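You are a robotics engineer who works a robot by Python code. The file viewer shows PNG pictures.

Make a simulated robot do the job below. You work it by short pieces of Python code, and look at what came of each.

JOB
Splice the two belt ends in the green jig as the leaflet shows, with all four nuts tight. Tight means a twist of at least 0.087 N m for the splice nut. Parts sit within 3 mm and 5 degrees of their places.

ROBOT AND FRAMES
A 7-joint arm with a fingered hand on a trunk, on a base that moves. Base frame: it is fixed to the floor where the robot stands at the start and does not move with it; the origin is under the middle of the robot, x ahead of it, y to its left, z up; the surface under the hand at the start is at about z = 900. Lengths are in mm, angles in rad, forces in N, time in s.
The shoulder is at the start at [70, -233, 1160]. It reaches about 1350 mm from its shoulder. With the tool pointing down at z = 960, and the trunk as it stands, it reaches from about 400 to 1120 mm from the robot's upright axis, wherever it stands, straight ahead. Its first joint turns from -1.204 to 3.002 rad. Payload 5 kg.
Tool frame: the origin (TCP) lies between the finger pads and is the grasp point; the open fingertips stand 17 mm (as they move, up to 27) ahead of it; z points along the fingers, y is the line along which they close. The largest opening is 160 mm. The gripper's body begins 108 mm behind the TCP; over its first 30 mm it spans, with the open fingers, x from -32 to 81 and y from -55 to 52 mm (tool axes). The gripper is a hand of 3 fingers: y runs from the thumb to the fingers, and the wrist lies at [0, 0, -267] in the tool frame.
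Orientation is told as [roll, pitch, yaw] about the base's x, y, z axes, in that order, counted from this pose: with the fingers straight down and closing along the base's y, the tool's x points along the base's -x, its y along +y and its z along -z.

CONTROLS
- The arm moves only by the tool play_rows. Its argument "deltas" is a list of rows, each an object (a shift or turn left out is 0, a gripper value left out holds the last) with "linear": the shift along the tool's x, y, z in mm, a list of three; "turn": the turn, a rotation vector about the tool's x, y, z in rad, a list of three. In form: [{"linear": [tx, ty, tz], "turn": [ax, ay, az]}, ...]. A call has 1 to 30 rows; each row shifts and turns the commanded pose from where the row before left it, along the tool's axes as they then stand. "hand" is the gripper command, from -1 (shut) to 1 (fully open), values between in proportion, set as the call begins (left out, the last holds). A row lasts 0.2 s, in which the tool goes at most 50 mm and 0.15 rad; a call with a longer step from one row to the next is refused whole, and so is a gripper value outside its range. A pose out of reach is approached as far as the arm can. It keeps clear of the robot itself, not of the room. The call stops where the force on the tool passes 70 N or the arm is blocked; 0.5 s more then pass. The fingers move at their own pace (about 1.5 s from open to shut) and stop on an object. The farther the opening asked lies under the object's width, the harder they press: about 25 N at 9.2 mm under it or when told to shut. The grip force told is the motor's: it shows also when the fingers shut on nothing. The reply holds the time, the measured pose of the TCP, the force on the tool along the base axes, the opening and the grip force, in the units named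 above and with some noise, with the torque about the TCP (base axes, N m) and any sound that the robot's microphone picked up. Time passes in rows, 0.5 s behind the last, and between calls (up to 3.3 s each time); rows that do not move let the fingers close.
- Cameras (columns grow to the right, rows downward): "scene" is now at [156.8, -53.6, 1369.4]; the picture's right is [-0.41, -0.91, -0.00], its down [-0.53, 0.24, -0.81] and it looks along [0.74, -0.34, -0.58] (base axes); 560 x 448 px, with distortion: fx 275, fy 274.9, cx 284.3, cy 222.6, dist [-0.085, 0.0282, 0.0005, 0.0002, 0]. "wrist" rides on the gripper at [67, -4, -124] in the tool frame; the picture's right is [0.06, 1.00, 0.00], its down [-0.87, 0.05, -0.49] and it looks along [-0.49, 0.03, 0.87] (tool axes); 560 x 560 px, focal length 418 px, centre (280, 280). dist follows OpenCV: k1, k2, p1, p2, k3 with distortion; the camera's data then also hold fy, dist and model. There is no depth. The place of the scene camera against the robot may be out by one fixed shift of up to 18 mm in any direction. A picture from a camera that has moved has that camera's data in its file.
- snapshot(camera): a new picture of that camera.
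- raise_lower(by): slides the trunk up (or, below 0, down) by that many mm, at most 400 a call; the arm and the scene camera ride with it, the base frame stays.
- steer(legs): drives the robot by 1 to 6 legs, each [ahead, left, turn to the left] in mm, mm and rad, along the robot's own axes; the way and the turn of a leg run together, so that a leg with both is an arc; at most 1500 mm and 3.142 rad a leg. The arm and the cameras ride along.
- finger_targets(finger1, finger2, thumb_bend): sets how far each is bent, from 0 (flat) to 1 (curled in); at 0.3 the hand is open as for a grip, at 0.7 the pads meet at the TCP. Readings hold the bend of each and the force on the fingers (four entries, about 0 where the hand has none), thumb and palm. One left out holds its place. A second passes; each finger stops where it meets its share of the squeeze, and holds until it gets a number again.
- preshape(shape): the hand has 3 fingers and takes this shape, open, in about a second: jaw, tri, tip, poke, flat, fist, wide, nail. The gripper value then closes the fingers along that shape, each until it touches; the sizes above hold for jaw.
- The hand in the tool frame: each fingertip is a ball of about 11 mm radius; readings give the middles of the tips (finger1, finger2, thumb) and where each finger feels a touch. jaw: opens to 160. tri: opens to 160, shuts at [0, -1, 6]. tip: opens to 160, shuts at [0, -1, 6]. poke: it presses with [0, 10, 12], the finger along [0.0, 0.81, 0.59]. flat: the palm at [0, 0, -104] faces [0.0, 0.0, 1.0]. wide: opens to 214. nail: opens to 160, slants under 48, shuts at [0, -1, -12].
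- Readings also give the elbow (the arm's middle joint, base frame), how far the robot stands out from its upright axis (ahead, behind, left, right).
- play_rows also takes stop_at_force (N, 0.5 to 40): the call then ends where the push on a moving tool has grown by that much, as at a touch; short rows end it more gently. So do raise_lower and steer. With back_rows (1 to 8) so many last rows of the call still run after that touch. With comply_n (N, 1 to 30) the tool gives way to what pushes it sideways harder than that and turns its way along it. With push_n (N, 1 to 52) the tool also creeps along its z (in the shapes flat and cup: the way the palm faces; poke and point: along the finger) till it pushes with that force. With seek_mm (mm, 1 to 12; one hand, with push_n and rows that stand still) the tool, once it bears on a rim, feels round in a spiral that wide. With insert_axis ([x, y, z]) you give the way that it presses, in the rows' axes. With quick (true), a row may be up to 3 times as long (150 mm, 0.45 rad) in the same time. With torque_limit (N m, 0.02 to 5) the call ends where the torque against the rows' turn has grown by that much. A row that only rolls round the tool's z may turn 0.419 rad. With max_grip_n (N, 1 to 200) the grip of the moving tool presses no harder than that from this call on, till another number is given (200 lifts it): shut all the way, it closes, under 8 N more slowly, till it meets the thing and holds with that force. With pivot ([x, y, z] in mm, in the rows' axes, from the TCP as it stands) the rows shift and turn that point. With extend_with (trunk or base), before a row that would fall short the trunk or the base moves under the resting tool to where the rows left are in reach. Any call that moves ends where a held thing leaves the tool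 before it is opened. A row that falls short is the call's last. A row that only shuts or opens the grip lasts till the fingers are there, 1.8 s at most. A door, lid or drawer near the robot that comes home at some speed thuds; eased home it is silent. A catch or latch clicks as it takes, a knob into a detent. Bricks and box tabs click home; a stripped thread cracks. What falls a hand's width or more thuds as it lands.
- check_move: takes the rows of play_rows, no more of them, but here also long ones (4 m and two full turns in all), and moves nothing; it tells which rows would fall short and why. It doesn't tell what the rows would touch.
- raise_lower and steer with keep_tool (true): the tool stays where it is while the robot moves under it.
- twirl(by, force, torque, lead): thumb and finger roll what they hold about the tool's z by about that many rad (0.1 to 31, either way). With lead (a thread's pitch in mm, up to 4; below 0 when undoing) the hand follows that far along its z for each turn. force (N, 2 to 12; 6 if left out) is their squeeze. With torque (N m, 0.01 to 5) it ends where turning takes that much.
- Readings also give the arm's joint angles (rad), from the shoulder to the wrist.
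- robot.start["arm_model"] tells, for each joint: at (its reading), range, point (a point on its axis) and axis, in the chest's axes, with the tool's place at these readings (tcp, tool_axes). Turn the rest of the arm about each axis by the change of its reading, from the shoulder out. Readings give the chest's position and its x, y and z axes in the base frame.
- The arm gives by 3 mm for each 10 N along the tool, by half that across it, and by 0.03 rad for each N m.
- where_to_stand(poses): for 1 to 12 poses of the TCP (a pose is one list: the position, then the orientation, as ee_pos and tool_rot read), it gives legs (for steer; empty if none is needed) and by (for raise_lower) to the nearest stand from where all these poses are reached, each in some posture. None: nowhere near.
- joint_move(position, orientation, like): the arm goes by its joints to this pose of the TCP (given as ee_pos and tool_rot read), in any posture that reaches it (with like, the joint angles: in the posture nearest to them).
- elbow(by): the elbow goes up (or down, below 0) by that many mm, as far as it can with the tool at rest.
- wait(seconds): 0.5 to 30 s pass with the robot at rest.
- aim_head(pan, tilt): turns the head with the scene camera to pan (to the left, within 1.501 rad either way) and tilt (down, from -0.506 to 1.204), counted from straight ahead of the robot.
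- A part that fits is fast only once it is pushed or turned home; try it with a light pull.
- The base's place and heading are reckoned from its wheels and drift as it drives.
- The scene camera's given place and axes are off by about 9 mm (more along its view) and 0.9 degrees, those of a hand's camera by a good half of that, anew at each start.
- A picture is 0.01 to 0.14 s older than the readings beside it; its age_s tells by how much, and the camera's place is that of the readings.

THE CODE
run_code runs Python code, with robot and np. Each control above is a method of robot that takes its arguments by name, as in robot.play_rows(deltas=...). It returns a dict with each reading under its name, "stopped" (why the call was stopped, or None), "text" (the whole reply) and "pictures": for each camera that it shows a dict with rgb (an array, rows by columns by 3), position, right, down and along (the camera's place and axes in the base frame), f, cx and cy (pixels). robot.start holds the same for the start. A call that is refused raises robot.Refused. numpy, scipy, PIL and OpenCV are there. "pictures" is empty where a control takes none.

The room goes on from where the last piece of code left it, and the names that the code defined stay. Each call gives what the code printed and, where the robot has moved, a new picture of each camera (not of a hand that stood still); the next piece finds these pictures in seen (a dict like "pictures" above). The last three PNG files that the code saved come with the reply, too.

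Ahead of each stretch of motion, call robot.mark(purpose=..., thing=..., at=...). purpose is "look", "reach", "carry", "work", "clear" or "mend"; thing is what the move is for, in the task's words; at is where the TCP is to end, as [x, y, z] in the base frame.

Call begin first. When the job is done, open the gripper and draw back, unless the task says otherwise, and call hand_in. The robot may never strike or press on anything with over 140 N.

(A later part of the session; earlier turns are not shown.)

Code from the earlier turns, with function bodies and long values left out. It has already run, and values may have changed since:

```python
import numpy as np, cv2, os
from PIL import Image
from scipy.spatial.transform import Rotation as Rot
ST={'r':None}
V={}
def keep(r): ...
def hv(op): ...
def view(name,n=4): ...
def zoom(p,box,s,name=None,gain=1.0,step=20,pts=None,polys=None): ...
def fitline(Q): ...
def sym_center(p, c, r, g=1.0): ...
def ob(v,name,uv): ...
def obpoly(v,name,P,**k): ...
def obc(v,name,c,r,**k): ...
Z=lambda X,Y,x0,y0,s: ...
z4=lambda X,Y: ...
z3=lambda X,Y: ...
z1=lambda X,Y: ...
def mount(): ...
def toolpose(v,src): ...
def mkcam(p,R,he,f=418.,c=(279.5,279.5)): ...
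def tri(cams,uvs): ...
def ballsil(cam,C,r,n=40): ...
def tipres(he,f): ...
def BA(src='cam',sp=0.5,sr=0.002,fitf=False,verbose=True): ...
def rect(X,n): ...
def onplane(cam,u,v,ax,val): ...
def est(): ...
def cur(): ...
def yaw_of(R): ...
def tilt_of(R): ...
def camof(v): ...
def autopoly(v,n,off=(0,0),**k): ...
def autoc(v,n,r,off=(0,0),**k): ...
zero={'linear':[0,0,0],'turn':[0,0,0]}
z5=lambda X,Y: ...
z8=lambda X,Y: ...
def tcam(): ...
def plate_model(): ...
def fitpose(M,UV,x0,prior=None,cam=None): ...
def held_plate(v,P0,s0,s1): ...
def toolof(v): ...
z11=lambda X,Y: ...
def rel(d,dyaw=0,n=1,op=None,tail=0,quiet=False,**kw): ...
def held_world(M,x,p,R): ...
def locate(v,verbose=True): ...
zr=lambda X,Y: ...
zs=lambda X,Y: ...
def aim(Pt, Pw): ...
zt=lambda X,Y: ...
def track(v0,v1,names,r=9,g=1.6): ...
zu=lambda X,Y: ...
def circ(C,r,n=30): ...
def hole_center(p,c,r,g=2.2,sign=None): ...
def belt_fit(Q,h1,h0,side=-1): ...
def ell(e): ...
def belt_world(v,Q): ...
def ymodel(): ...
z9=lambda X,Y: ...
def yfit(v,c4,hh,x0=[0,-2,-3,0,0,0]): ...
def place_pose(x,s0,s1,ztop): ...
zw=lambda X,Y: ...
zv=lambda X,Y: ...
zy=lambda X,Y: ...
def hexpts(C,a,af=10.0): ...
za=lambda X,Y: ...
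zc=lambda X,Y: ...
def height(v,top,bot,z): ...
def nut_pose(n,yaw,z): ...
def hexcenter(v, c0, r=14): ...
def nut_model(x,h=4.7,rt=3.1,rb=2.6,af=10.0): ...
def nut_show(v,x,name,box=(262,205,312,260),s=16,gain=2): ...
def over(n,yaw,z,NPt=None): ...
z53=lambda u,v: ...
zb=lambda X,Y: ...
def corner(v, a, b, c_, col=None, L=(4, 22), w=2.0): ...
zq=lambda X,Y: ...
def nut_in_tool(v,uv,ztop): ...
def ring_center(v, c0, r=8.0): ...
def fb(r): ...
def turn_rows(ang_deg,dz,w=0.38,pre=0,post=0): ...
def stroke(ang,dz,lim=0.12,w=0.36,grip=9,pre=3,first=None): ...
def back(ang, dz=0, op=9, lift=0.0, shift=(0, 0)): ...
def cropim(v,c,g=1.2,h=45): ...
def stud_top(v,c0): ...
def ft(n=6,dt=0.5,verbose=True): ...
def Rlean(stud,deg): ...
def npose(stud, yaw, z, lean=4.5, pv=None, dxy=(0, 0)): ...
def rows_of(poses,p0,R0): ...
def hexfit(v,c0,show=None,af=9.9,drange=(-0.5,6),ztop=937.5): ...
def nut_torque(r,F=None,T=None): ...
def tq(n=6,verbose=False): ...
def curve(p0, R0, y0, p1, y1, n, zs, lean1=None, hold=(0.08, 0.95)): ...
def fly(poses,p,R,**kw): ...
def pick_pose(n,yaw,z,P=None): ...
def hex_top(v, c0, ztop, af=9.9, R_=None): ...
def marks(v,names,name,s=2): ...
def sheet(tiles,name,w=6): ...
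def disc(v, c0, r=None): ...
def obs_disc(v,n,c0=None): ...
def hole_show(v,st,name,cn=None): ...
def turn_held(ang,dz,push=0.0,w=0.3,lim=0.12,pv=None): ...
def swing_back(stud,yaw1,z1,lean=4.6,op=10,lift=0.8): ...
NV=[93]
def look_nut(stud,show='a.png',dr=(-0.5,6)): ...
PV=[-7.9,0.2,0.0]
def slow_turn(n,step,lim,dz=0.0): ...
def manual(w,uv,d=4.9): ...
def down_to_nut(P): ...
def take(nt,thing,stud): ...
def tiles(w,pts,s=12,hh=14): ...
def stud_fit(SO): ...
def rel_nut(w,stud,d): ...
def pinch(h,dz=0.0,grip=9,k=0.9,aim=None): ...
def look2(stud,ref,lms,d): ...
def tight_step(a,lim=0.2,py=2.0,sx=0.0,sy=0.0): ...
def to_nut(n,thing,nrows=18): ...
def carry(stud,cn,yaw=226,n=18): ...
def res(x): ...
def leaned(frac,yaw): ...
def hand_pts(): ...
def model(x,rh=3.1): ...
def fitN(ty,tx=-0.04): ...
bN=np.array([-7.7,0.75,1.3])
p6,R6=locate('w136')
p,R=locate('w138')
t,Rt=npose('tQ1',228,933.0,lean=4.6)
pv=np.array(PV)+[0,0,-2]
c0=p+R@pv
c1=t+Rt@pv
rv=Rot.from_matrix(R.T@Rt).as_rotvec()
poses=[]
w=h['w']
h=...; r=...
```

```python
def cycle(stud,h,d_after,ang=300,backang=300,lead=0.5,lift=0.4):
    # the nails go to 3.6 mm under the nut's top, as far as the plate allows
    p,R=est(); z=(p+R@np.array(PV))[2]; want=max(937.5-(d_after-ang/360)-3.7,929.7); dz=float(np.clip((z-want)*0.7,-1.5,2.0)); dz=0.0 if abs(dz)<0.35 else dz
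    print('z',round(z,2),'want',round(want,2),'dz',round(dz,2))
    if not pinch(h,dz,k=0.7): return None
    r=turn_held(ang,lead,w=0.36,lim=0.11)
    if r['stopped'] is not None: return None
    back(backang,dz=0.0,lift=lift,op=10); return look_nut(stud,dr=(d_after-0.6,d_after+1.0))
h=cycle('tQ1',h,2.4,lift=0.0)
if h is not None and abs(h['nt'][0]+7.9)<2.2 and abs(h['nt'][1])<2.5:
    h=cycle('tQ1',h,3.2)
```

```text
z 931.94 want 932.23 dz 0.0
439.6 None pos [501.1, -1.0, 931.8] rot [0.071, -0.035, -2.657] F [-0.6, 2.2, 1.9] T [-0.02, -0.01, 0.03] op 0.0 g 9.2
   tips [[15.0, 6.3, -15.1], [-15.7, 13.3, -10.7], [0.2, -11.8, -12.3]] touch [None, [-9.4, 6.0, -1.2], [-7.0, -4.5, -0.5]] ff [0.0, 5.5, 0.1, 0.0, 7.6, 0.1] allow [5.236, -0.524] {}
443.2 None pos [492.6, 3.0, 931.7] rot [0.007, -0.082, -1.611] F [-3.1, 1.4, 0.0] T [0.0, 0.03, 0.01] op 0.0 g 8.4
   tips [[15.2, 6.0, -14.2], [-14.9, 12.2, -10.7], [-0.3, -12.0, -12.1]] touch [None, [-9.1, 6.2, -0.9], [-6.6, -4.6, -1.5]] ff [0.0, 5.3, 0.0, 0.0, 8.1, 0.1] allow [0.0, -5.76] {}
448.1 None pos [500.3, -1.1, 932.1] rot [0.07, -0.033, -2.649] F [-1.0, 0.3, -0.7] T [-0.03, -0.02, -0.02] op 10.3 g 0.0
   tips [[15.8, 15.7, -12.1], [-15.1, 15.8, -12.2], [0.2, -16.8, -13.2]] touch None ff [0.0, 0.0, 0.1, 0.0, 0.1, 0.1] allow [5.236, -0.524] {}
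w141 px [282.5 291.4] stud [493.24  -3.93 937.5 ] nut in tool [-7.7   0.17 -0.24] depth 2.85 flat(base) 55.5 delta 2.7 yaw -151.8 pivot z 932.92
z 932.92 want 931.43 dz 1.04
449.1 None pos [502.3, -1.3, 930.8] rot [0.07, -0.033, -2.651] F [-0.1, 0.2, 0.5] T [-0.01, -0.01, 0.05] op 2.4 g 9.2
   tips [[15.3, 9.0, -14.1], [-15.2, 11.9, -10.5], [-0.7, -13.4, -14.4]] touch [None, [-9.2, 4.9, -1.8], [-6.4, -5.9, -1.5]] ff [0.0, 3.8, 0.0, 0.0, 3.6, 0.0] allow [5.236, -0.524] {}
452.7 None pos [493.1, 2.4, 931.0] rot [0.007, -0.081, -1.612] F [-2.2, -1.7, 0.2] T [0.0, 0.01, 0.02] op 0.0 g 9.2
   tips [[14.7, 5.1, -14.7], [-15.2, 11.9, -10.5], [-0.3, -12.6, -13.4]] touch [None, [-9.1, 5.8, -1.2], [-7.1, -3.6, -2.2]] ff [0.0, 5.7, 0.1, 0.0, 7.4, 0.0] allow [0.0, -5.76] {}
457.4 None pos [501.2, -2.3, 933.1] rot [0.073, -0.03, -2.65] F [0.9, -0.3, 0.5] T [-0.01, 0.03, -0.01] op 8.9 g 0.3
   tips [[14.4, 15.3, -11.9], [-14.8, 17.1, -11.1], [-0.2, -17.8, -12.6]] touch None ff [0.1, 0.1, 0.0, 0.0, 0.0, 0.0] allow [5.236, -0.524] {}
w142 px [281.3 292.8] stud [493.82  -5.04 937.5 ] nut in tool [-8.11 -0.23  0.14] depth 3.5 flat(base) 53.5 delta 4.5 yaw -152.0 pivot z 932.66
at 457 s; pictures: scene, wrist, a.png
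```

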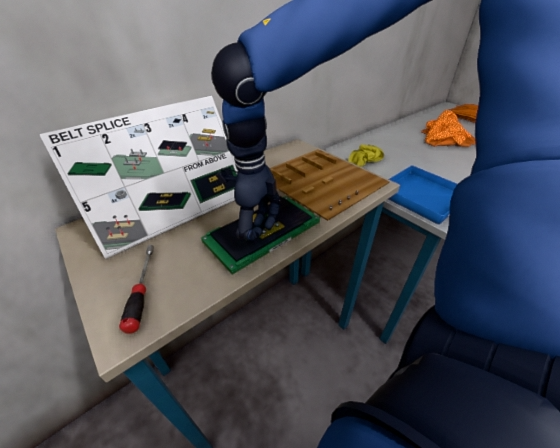

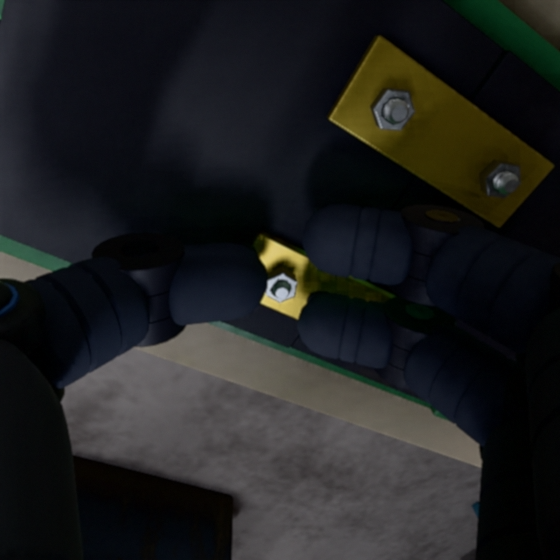

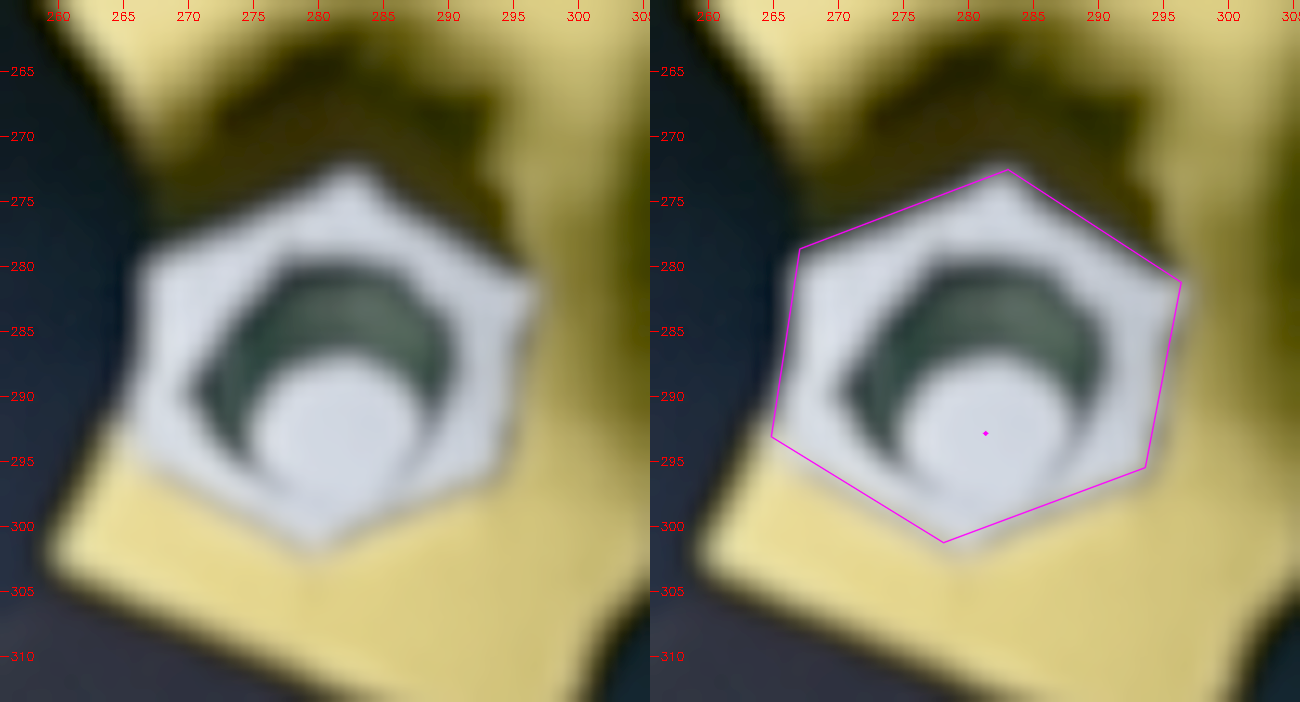

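```python
h=cycle('tQ1',h,4.0,lead=0.3,lift=0.6)
if h is not None and abs(h['nt'][0]+7.9)<2.2 and abs(h['nt'][1])<2.5:
    h=cycle('tQ1',h,4.7,ang=240,backang=185,lead=0.2,lift=0.8)
```

```text
z 932.66 want 930.63 dz 1.42
458.5 None pos [499.6, -1.8, 930.2] rot [0.072, -0.031, -2.655] F [-1.9, 1.7, 0.7] T [-0.01, -0.02, 0.03] op 1.6 g 9.0
   tips [[15.5, 7.1, -14.2], [-15.0, 12.0, -10.9], [-0.1, -13.1, -13.4]] touch [None, [-8.9, 4.7, -1.9], [-7.2, -4.8, -2.3]] ff [0.1, 3.9, 0.0, 0.0, 5.8, 0.1] allow [5.236, -0.524] {}
462.1 None pos [493.5, 3.1, 930.9] rot [0.003, -0.077, -1.61] F [-4.3, 3.2, 0.5] T [-0.03, 0.04, -0.04] op 0.0 g 8.5
   tips [[14.7, 5.8, -14.0], [-15.0, 12.0, -10.9], [0.0, -11.9, -12.8]] touch [None, [-9.0, 5.5, -0.9], [-6.9, -5.6, -1.0]] ff [0.0, 4.2, 0.0, 0.1, 8.9, 0.1] allow [0.0, -5.76] {}
467.5 None pos [500.1, -1.6, 928.9] rot [0.064, -0.032, -2.652] F [0.8, -0.2, -0.2] T [0.03, -0.01, -0.02] op 9.0 g 0.0
   tips [[14.8, 15.7, -11.8], [-14.0, 15.7, -11.2], [0.0, -17.3, -12.4]] touch None ff [0.0, 0.0, 0.0, 0.0, 0.1, 0.0] allow [5.236, -0.524] {}
w143 px [281.  295.1] stud [493.23  -4.57 937.5 ] nut in tool [-7.42 -0.41 -1.44] depth 4.45 flat(base) 55.0 delta 3.1 yaw -151.9 pivot z 930.16
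z 930.16 want 929.77 dz 0.0
469.1 None pos [500.6, -1.9, 930.8] rot [0.067, -0.032, -2.654] F [-1.6, 2.4, -0.3] T [-0.01, -0.01, -0.04] op 0.1 g 9.3
   tips [[14.8, 6.6, -13.7], [-14.4, 11.9, -10.4], [0.1, -12.7, -13.7]] touch [None, [-9.0, 4.3, -2.4], [-6.6, -5.3, -2.4]] ff [0.0, 4.6, 0.1, 0.0, 7.1, 0.0] allow [5.236, -0.524] {}
472.1 None pos [486.9, 0.0, 929.5] rot [-0.062, -0.043, -0.562] F [-3.6, 1.0, 2.3] T [0.02, 0.0, -0.01] op 0.0 g 9.0
   tips [[14.8, 6.6, -13.7], [-14.4, 11.9, -10.4], [0.1, -12.7, -13.7]] touch [None, [-8.7, 4.9, -0.7], [-7.4, -4.7, -1.9]] ff [0.0, 5.6, 0.0, 0.0, 7.4, 0.1] allow [1.047, -4.712] {}
475.6 None pos [502.7, -7.3, 931.0] rot [0.072, 0.038, 2.677] F [-0.4, 0.4, 0.4] T [0.0, 0.02, 0.0] op 10.0 g 0.2
   tips [[15.1, 15.0, -12.2], [-15.3, 15.6, -12.5], [-0.1, -16.3, -13.8]] touch None ff [0.1, 0.0, 0.1, 0.0, 0.0, 0.1] allow [4.363, -1.571] {}
w144 px [288.  294.6] stud [493.82  -4.12 937.5 ] nut in tool [-8.19  1.81  0.04] depth 4.8 flat(base) 58.5 delta 4.8 yaw 153.3 pivot z 931.13
at 476 s; pictures: scene, wrist, a.png
```

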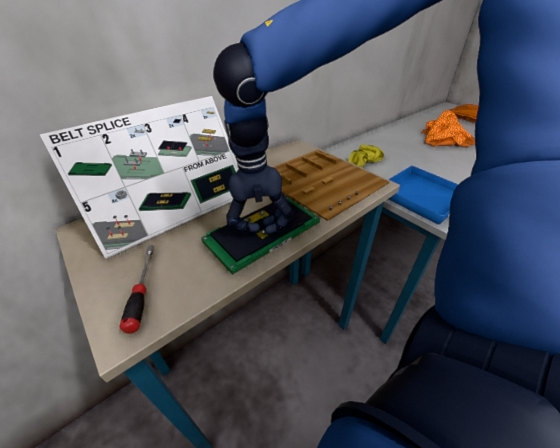

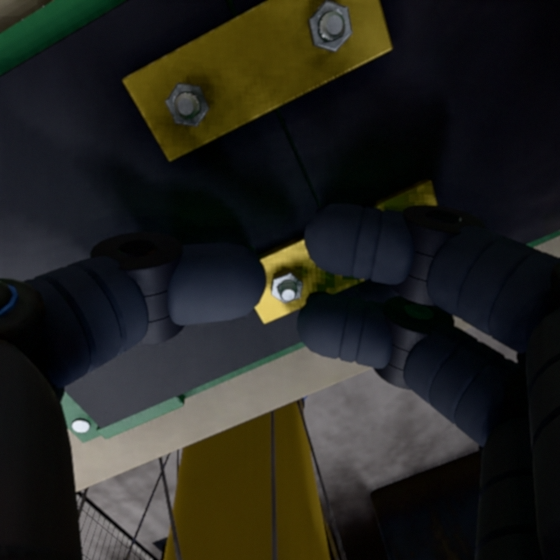

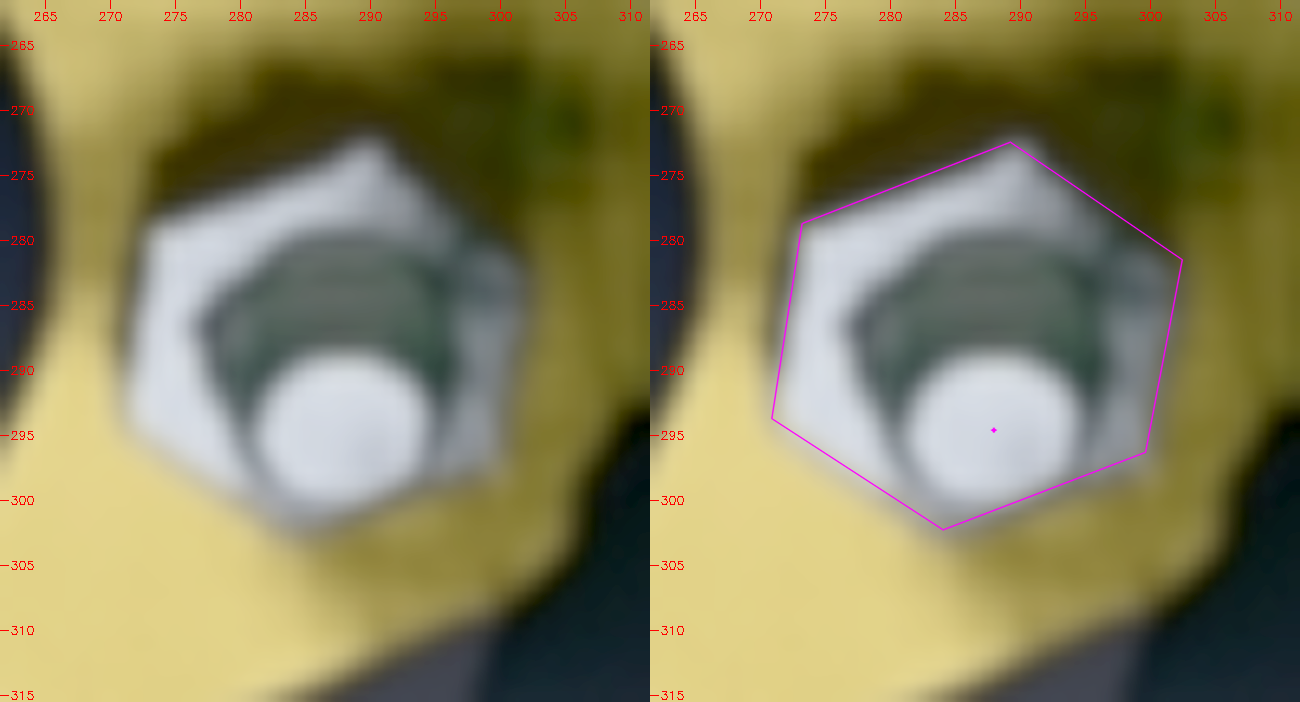

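```python
robot.mark(purpose='work', thing='fourth nut', at=[502.7,-7.3,930.0])
ok=pinch(h,dz=1.1,grip=25,k=0.8,aim=(-8.4,0.5))
print(ok)
if ok:
    slow_turn(8,0.135,0.17); tq(3)
```

```text
476.6 None pos [501.2, -7.5, 929.8] rot [0.07, 0.036, 2.669] F [2.0, 2.4, 1.1] T [-0.04, 0.02, -0.02] op 0.0 g 24.6
   tips [[15.4, 1.8, -16.3], [-15.0, 12.9, -10.8], [0.4, -12.1, -13.3]] touch [None, [-9.5, 5.4, -2.8], [-5.8, -4.2, -2.5]] ff [0.1, 13.5, 0.0, 0.0, 17.7, 0.0] allow [4.363, -1.571] {}
True
478.6 None pos [494.1, -13.9, 930.9] rot [-0.006, 0.077, 1.586] F [0.0, 2.1, 4.2] T [0.04, 0.09, 0.08] op 0.0 g 24.6
   tips [[15.0, 1.4, -16.2], [-14.9, 13.6, -10.8], [0.4, -12.1, -13.3]] touch [None, [-9.9, 6.5, 0.2], [-3.2, -4.2, -2.4]] ff [0.0, 17.1, 0.0, 0.1, 21.7, 0.1] allow [3.316, -2.618] {}
nut torque 0.081
F [1.8 2.  4.5] T [0.023 0.047 0.067] nut torque [0.07  0.1   0.075] mean 0.082 touch [[-10.5, 6.1, -0.2], [-4.7, -4.1, -2.7]] ff [0.0, 16.2, 0.0, 0.1, 22.7, 0.0]
at 480 s; pictures: scene, wrist
```

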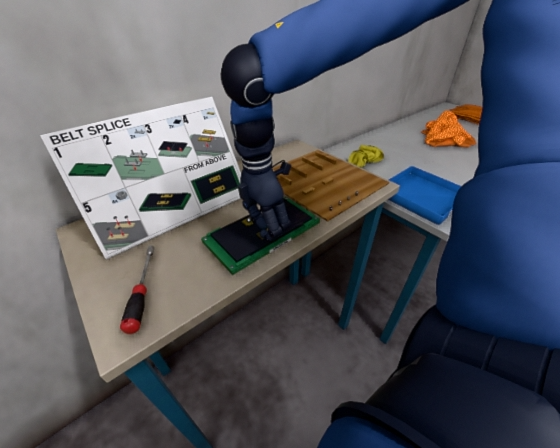

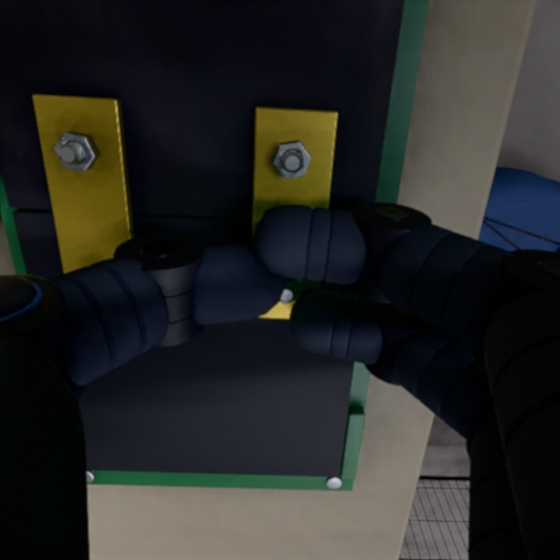

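```python
tight_step(0.21,py=1.5); tq(3)
```

```text
481.1 None pos [492.8, -13.2, 932.7] rot [-0.013, 0.074, 1.384] F [1.5, 3.0, 5.1] T [0.04, 0.02, 0.04] op 0.0 g 25.2
   tips [[15.3, 0.8, -15.1], [-14.9, 13.6, -10.8], [-0.1, -11.7, -12.0]] touch [None, [-10.5, 5.9, -0.2], [-2.6, -3.7, -2.3]] ff [0.0, 17.5, 0.0, 0.0, 22.2, 0.0] allow [3.142, -2.793] {}
nut torque 0.048 F tool [-2.8 -1.  -5.3]
F [2.4 2.8 4.6] T [0.023 0.02  0.087] nut torque [0.116 0.105 0.084] mean 0.102 touch [[-9.9, 5.4, -0.5], [-2.8, -3.9, -2.8]] ff [0.0, 17.3, 0.1, 0.0, 22.4, 0.0]
at 483 s; pictures: scene, wrist
```

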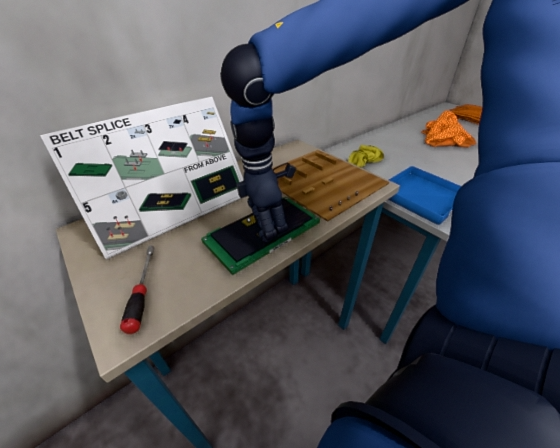

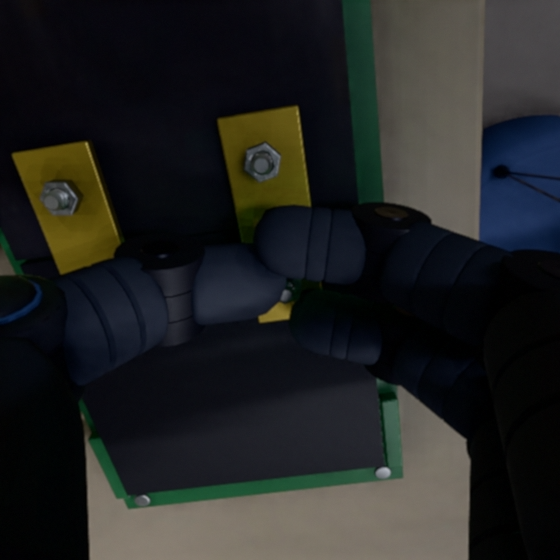

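```python
tq(5)
tight_step(0.21,py=1.5,sx=1.5); tq(5)
```

```text
F [1.1 2.5 4.3] T [0.026 0.024 0.078] nut torque [0.083 0.095 0.083 0.07  0.086] mean 0.083 touch [[-9.9, 6.0, 0.1], [-2.9, -4.1, -3.1]] ff [0.1, 17.3, 0.0, 0.0, 22.5, 0.0]
486.3 None pos [491.4, -13.3, 931.2] rot [-0.031, 0.066, 1.177] F [2.3, 7.8, 3.8] T [0.02, 0.0, 0.11] op 0.0 g 24.9
   tips [[15.3, 0.8, -15.1], [-14.9, 13.6, -10.8], [0.0, -12.4, -11.7]] touch [None, [-11.1, 6.6, -0.3], [-4.3, -4.1, -2.2]] ff [0.0, 20.2, 0.0, 0.0, 23.1, 0.1] allow [2.793, -2.967] {}
nut torque 0.105 F tool [-7.8  0.7 -4.3]
F [2.2 8.1 3.8] T [0.054 0.008 0.116] nut torque [0.106 0.099 0.13  0.126 0.084] mean 0.109 touch [[-10.8, 5.7, -0.2], [-3.8, -4.0, -2.1]] ff [0.1, 19.8, 0.0, 0.0, 23.1, 0.0]
at 489 s; pictures: scene, wrist
```

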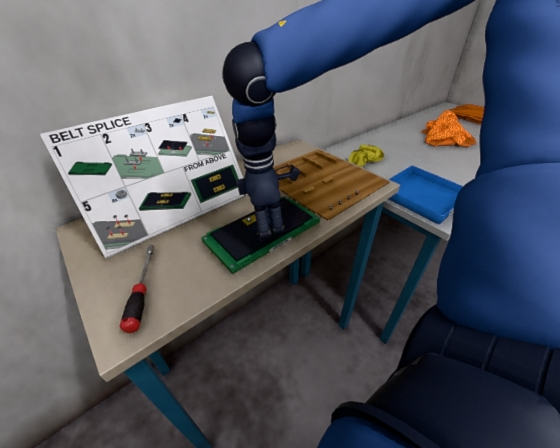

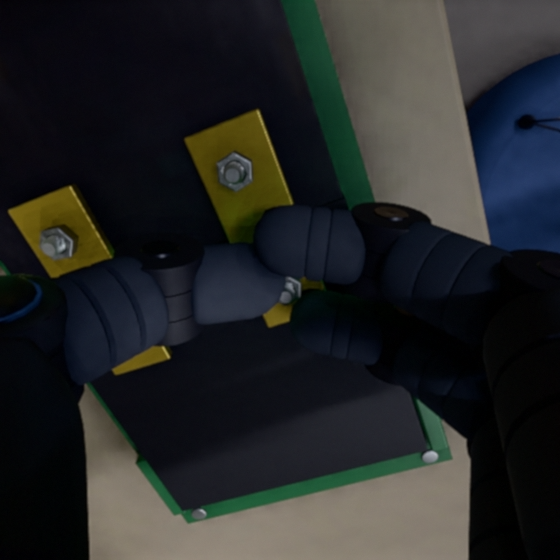

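```python
w=view('wrist',4); print(w)
zoom(V[w],(240,240,340,340),8,'z1.png',1.6,10)
tq(6)
```

```text
{'position': array([ 468.6,  -66.8, 1060.3]), 'right': array([-0.9457,  0.3242, -0.0262]), 'down': array([0.2818, 0.8569, 0.4318]), 'along': array([ 0.1624,  0.4009, -0.9015]), 'f': 418.0, 'cx': 280.0, 'cy': 280.0, 'age_s': 0.046, 'rgb': array([[[ 4,  4,  7],
        [ 4,  3,  6],
        [ 4,  2,  6],
        ...,
        [68, 65, 67],
        [67, 64, 66],
        [68, 64, 67]],

       [[ 4,  3,  7],
        [ 4,  2,  6],
        [ 4,  4,  7],
        ...,
        [68, 64, 67],
        [68, 65, 67],
        [67, 65, 66]],

       [[ 4,  3,  7],
        [ 5,  4,  8],
        [ 5,  3,  7],
        ...,
        [68, 65, 67],
        [68, 65, 67],
        [69, 66, 68]],

       ...,

       [[ 1,  1,  2],
        [ 1,  1,  2],
        [ 1,  1,  2],
        ...,
        [ 1,  2,  2],
        [ 2,  2,  2],
        [ 2,  2,  2]],

       [[ 2,  2,  3],
        [ 1,  2,  3],
        [ 1,  2,  4],
        ...,
        [ 1,  2,  2],
        [ 1,  2,  2],
        [ 1,  2,  1]],

       [[ 0,  2,  2],
        [ 1,  2,  4],
        [ 0,  1,  3],
        ...,
        [ 0,  0,  1],
        [ 2,  2,  2],
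        [ 1,  2,  2]]], shape=(560, 560, 3), dtype=uint8), 'r': {'stopped': None, 'text': 'time: 488.9\nee_pos: [491.3, -13.4, 931.1]\ntool_rot: [-0.031, 0.066, 1.177]\nforce: [2.2, 7.9, 3.5]\nmean force: [2.09, 8.06, 4.02]\nft_torque: [0.06, 0.02, 0.09]\nopening: 0.0\ngripper_force: 24.9\nshape: nail\nbend: [0.79, 0.73, 0.83]\nfinger forces: [0.1, 19.8, 0.0, 0.0, 23.1, 0.0]\nfingertips: [[14.8, -0.1, -15.8], [-14.9, 13.6, -10.8], [0.0, -12.4, -11.7]]\ntouch: [-, [-10.8, 6.2, 0.0], [-3.6, -3.5, -1.7]]\njoint angles: [-0.574, 2.293, 0.606, 2.339, -1.148, 0.316, 0.072]\nelbow: [249.8, -300.2, 1465.6]\ntrunk travel left (down, up): [-550.0, 390.0]\nrobot x, y, heading: [-61.3, 343.5, -0.001]\nstands out: [628.0, 280.0, 280.0, 742.0]\nchest position: [-55.1, 337.1, 1158.2]\nchest axes: [[1.0, 0.0017, -0.0031], [-0.0017, 1.0, 0.0038], [0.0031, -0.0038, 1.0]]\nhead pan, tilt: [-0.681, 0.682]', 'time': 488.9, 'ee_pos': [491.3, -13.4, 931.1], 'tool_rot': [-0.031, 0.066, 1.177], 'force': [2.2, 7.9, 3.5], 'mean force': [2.09, 8.06, 4.02], 'ft_torque': [0.06, 0.02, 0.09], 'opening': 0.0, 'gripper_force': 24.9, 'shape': 'nail', 'bend': [0.79, 0.73, 0.83], 'finger forces': [0.1, 19.8, 0.0, 0.0, 23.1, 0.0], 'fingertips': [[14.8, -0.1, -15.8], [-14.9, 13.6, -10.8], [0.0, -12.4, -11.7]], 'touch': [None, [-10.8, 6.2, 0.0], [-3.6, -3.5, -1.7]], 'joint angles': [-0.574, 2.293, 0.606, 2.339, -1.148, 0.316, 0.072], 'elbow': [249.8, -300.2, 1465.6], 'trunk travel left (down, up)': [-550.0, 390.0], 'robot x, y, heading': [-61.3, 343.5, -0.001], 'stands out': [628.0, 280.0, 280.0, 742.0], 'chest position': [-55.1, 337.1, 1158.2], 'chest axes': [[1.0, 0.0017, -0.0031], [-0.0017, 1.0, 0.0038], [0.0031, -0.0038, 1.0]], 'head pan, tilt': [-0.681, 0.682]}}
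Traceback (most recent call last):
  File "code208", line 2, in <module>
    zoom(V[w],(240,240,340,340),8,'z1.png',1.6,10)
         ~^^^
TypeError: unhashable type: 'dict'
at 489 s; pictures: none, as the robot has not moved
```

```python
zoom(w,(240,240,340,340),8,'z1.png',1.6,10)
tq(6)
```

```text
F [2.  7.4 3.7] T [0.043 0.018 0.107] nut torque [0.101 0.093 0.101 0.094 0.104 0.109] mean 0.1 touch [[-11.1, 5.9, -0.1], [-3.8, -3.7, -1.9]] ff [0.0, 19.8, 0.1, 0.1, 22.8, 0.0]
at 492 s; pictures: scene, wrist, z1.png
```

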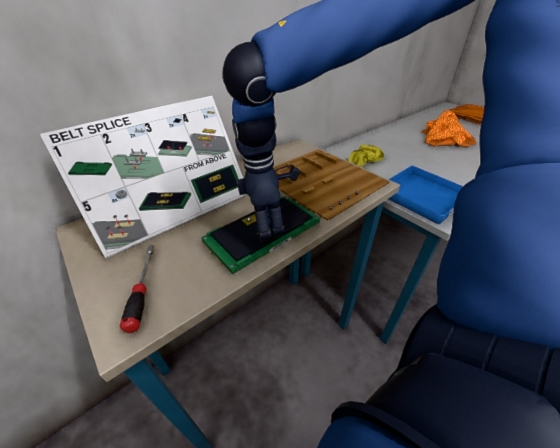

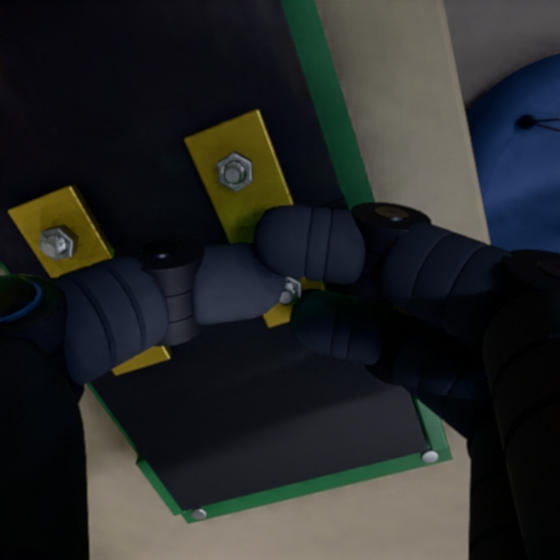

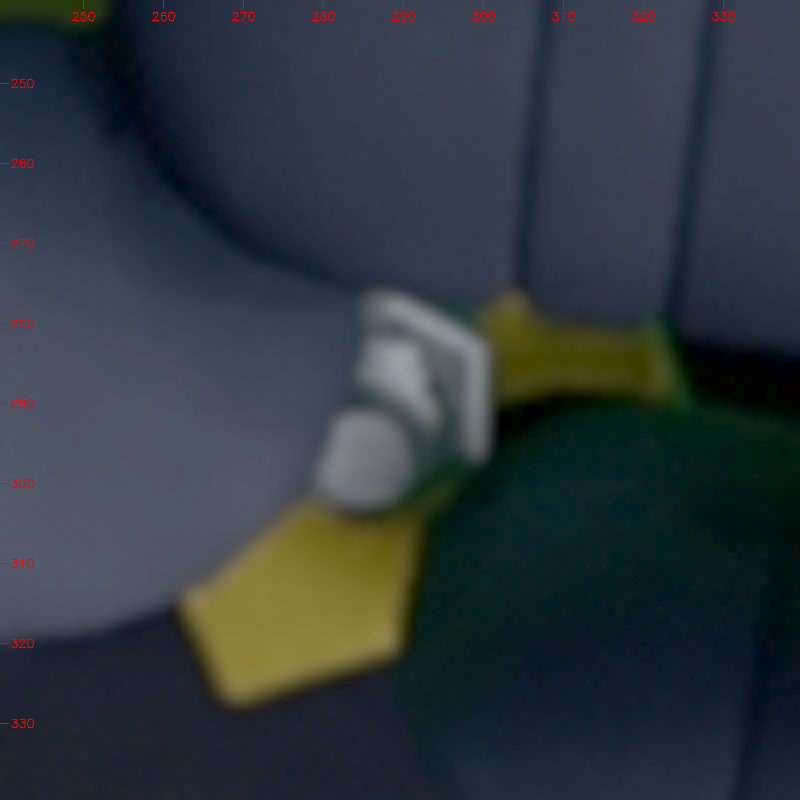

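```python
tight_step(0.21,py=1.0); tq(5)
w=view('w145',4); zoom(w,(240,240,340,340),8,'z1.png',1.6,10)
```

```text
492.9 None pos [486.2, -14.1, 930.1] rot [-0.045, 0.059, 0.968] F [-6.4, 0.8, 2.7] T [0.0, -0.04, 0.16] op 0.0 g 24.6
   tips [[15.3, 0.2, -15.5], [-15.1, 12.4, -10.8], [0.1, -9.8, -11.8]] touch [None, [-13.3, 5.3, -1.5], [-2.6, -4.6, -2.9]] ff [0.1, 19.8, 0.0, 0.1, 21.3, 0.0] allow [2.618, -3.316] {}
nut torque 0.114 F tool [ 3.1  5.6 -2.8]
F [-8.   0.9  3.1] T [ 0.04  -0.014  0.132] nut torque [0.07  0.115 0.105 0.046 0.039] mean 0.075 touch [[-13.3, 4.8, -1.2], [-2.1, -4.4, -2.9]] ff [0.0, 20.3, 0.0, 0.0, 21.6, 0.0]
at 495 s; pictures: scene, wrist, z1.png
```

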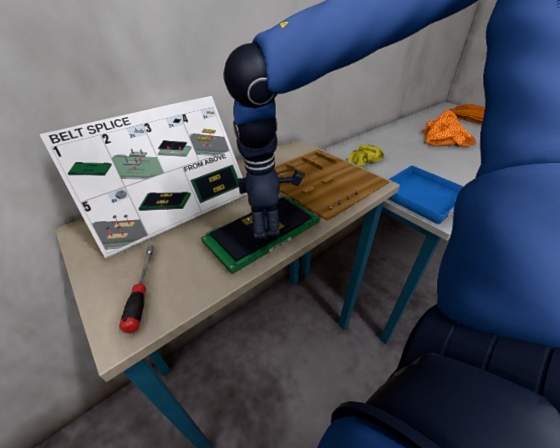

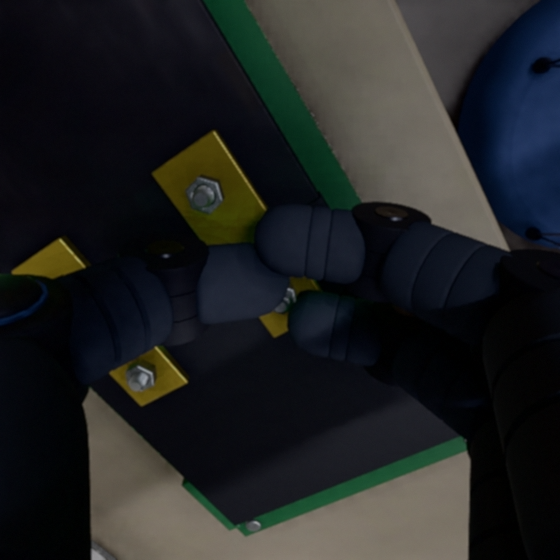

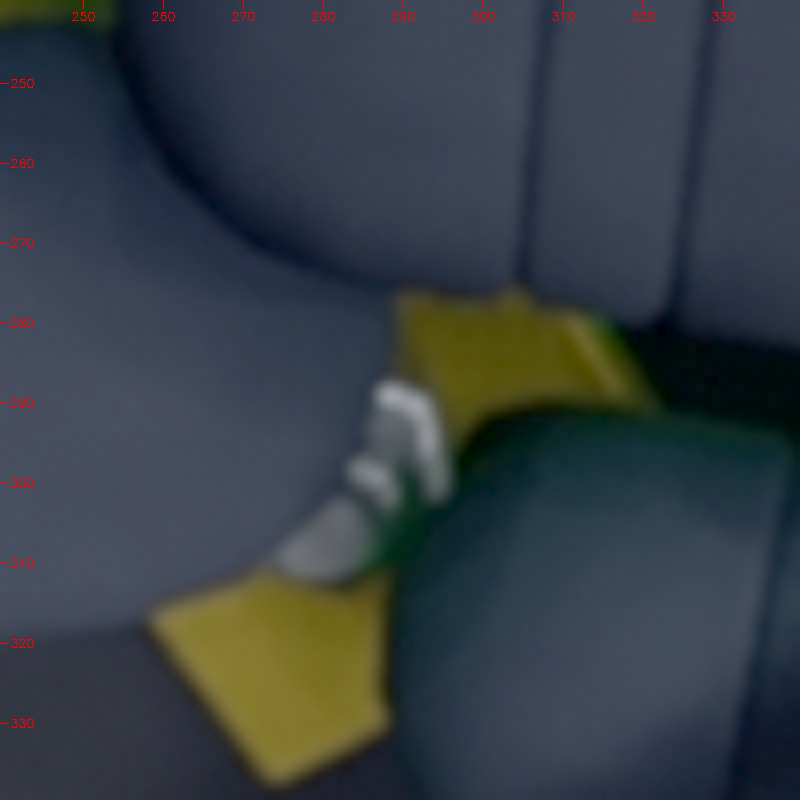

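```python
robot.mark(purpose='mend', thing='fourth nut', at=[489.5,-13.0,930.0])
back(0.21,dz=0.0,op=10)
h=look_nut('tQ1'); print(h)
p,R=est(); print(p, p+R@np.array(PV))
```

```text
Traceback (most recent call last):
  File "code211", line 2, in <module>
    back(0.21,dz=0.0,op=10)
    ~~~~^^^^^^^^^^^^^^^^^^^
  File "code122", line 9, in back
    z[2]-=lift*0.6; z[3]-=lift*0.4
                    ~^^^
IndexError: index 3 is out of bounds for axis 0 with size 3
at 495 s; pictures: none, as the robot has not moved
```

```python
rows=[zero,zero,{'turn':[0,0,-0.11]},{'turn':[0,0,-0.11]}]
r=keep(robot.play_rows(deltas=rows,pivot=PV,hand=hv(10))); fb(r)
h=look_nut('tQ1'); print(h)
p,R=est(); print(p, p+R@np.array(PV))
```

```text
498.2 None pos [490.0, -15.7, 929.1] rot [-0.036, 0.067, 1.183] F [0.1, 0.3, 1.1] T [-0.01, -0.02, -0.03] op 9.8 g 0.1
   tips [[15.2, 14.9, -11.6], [-14.4, 15.6, -11.5], [0.0, -16.8, -12.4]] touch None ff [0.0, 0.0, 0.0, 0.0, 0.1, 0.1] allow [2.967, -2.967] {}
w145 px [283.4 305.6] stud [493.63  -4.4  937.5 ] nut in tool [-11.13   1.12  -3.62] depth 3.5 flat(base) 40.5 delta -2.7 yaw 67.8 pivot z 929.15
{'P': array([493.63382019,  -4.40123373, 937.5       ]), 'd': np.float64(3.5), 'a': np.float64(40.5), 'delta': np.float64(-2.7490264526586827), 'nt': array([-11.12642531,   1.11769201,  -3.61548109]), 'yaw': np.float64(67.75097354734132), 'w': 'w145'}
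[490.49563139 -15.37266955 929.68972488] [493.29479024  -8.00242182 929.14736141]
at 498 s; pictures: scene, wrist, a.png
```

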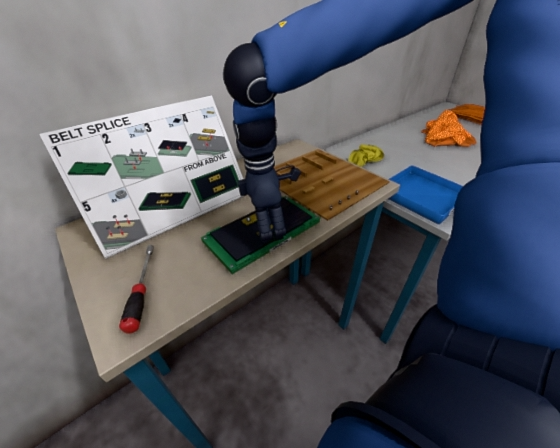

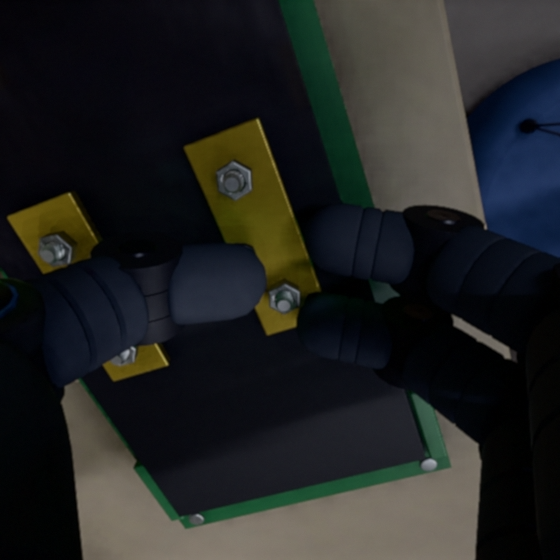

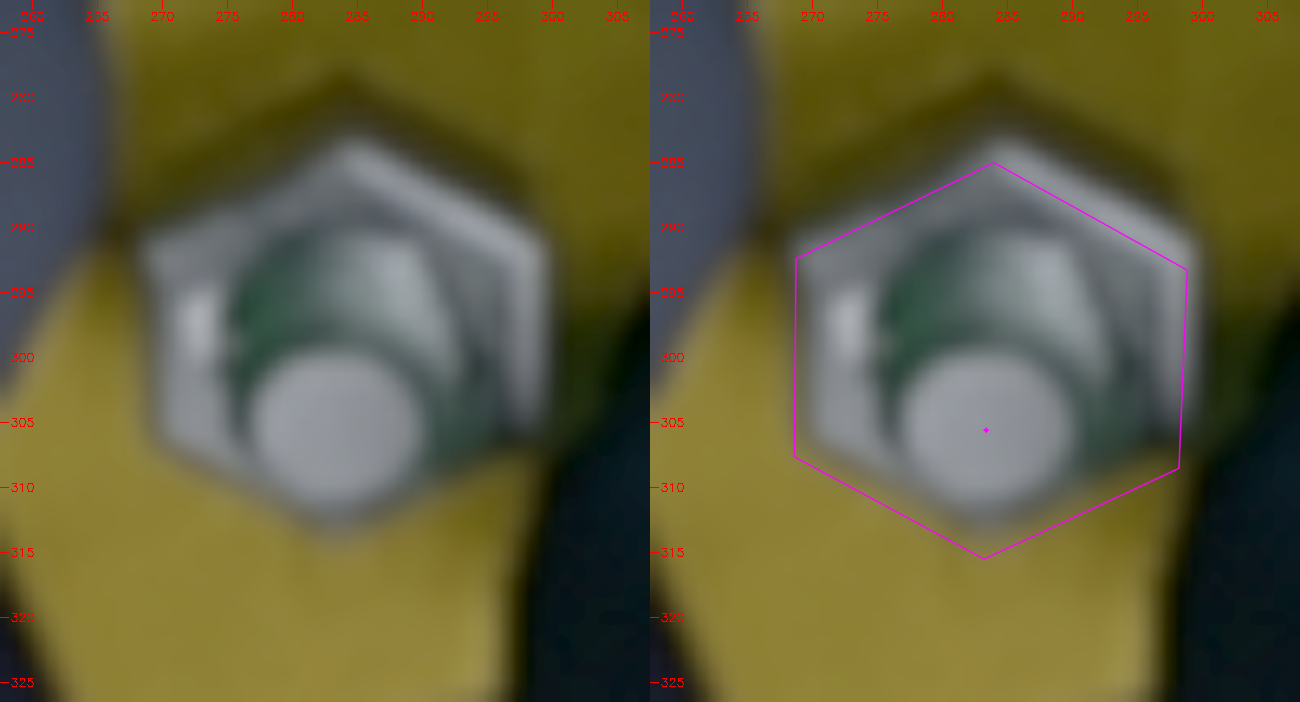

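```python
robot.mark(purpose='work', thing='fourth nut', at=[490.5,-12.5,929.8])
ok=pinch(h,dz=-0.2,grip=25,k=0.95,aim=(-8.2,0.5))
print(ok)
w=view('w146',4); zoom(w,(240,240,340,340),8,'z1.png',1.6,10)
```

```text
499.3 None pos [490.3, -13.2, 929.6] rot [-0.036, 0.067, 1.181] F [1.7, -1.7, 0.4] T [0.0, 0.02, 0.02] op 0.0 g 25.2
   tips [[14.8, 2.1, -17.1], [-14.2, 13.5, -10.4], [-0.5, -12.1, -12.6]] touch [None, [-11.6, 6.2, -2.0], [-5.0, -4.8, -2.4]] ff [0.1, 12.8, 0.0, 0.0, 16.0, 0.0] allow [2.967, -2.967] {}
True
at 499 s; pictures: scene, wrist, z1.png
```

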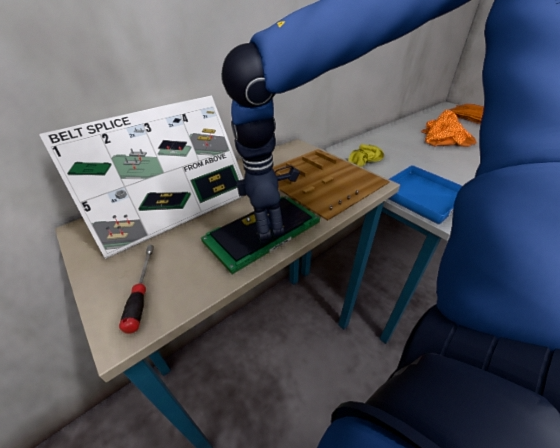

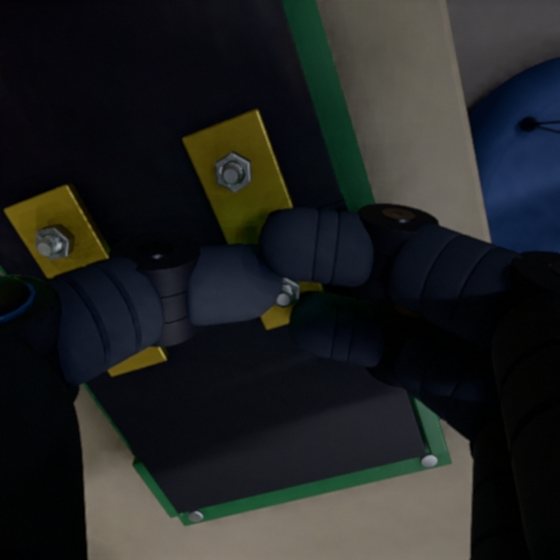

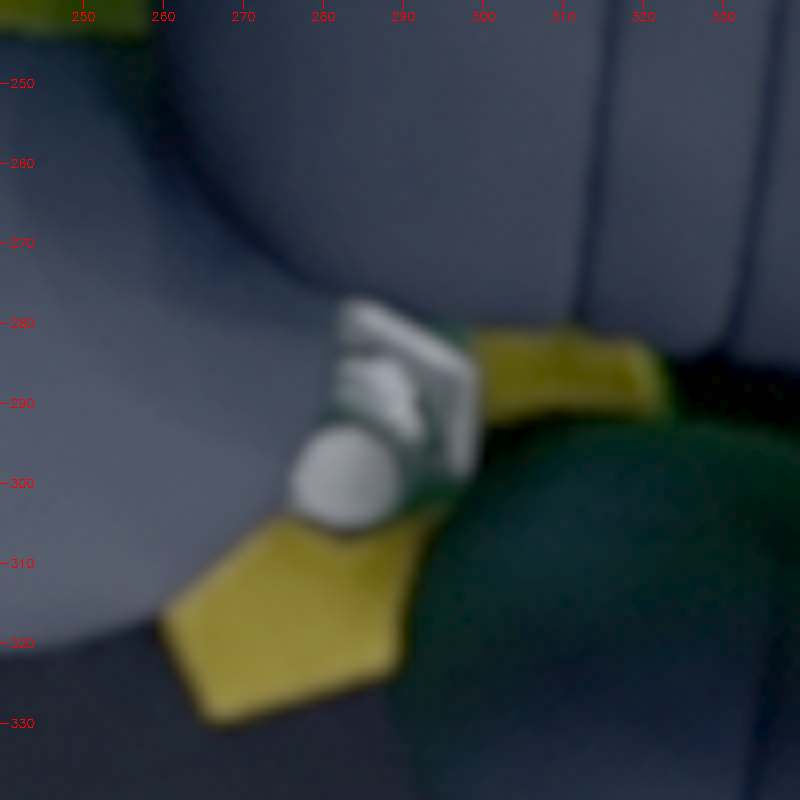

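```python
tight_step(0.21,py=0.8); tq(4)
w=view('w147',4); zoom(w,(240,240,340,340),8,'z1.png',1.6,10)
```

```text
500.3 None pos [489.8, -12.2, 931.8] rot [-0.047, 0.059, 0.976] F [1.3, -1.9, 2.5] T [0.05, 0.01, 0.1] op 0.0 g 24.9
   tips [[15.1, 0.6, -15.2], [-15.1, 12.8, -9.3], [0.4, -11.9, -11.9]] touch [None, [-10.3, 7.3, 0.3], [-3.7, -5.2, -2.6]] ff [0.0, 16.5, 0.1, 0.0, 21.9, 0.1] allow [2.618, -3.316] {}
nut torque 0.117 F tool [ 1.  -2.3 -2.3]
F [ 3.2 -0.5  1.9] T [0.008 0.008 0.112] nut torque [0.15  0.13  0.112 0.15 ] mean 0.136 touch [[-10.0, 7.0, -0.0], [-4.2, -5.0, -1.8]] ff [0.1, 17.0, 0.1, 0.1, 22.8, 0.0]
at 502 s; pictures: scene, wrist, z1.png
```

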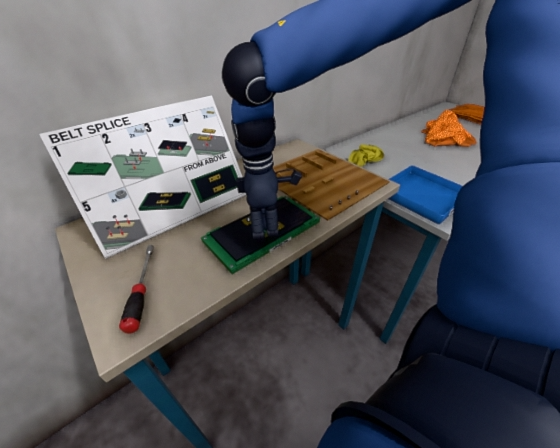

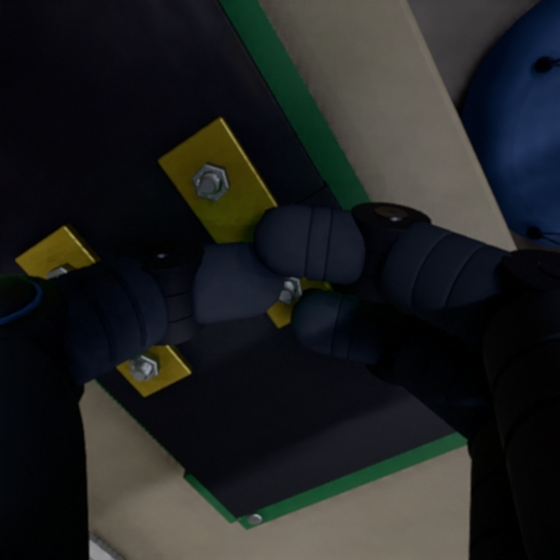

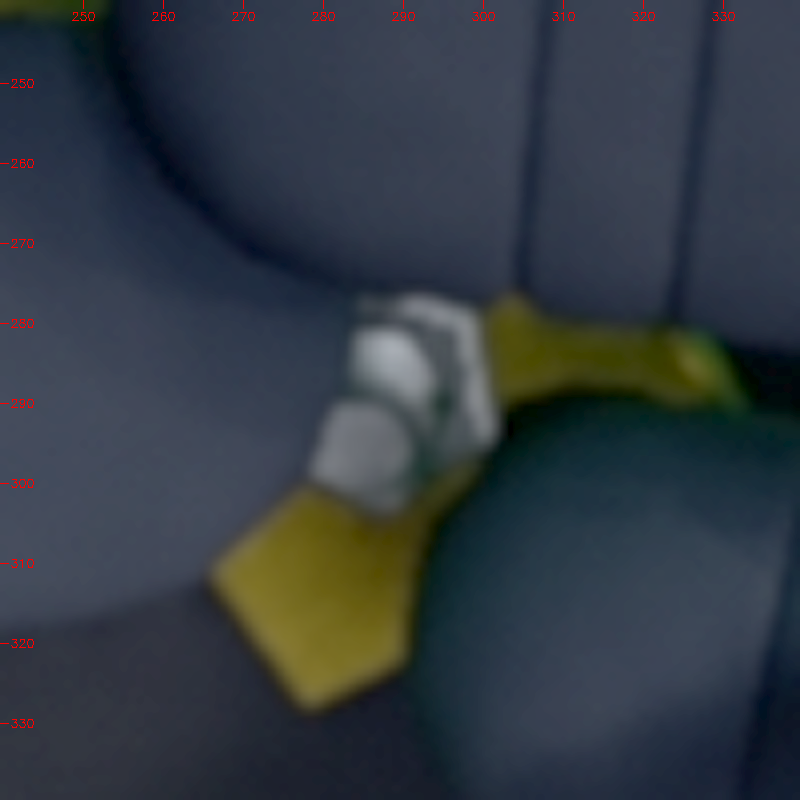

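```python
v=tq(5)
print(ST['r']['joint angles'], ST['r']['ee_pos'])
print(robot.start['ee_pos'], robot.start['tool_rot'])
```

```text
F [ 2.5 -0.7  1.5] T [ 0.016 -0.008  0.088] nut torque [0.099 0.12  0.109 0.117 0.093] mean 0.107 touch [[-10.2, 6.5, 0.0], [-3.9, -5.0, -1.7]] ff [0.1, 16.6, 0.1, 0.0, 22.3, 0.0]
[-0.569, 2.302, 0.599, 2.346, -1.138, 0.312, 0.283] [489.8, -12.2, 931.7]
[624.6, -503.1, 1161.0] [0.0, 0.003, 0.0]
at 505 s; pictures: scene, wrist
```

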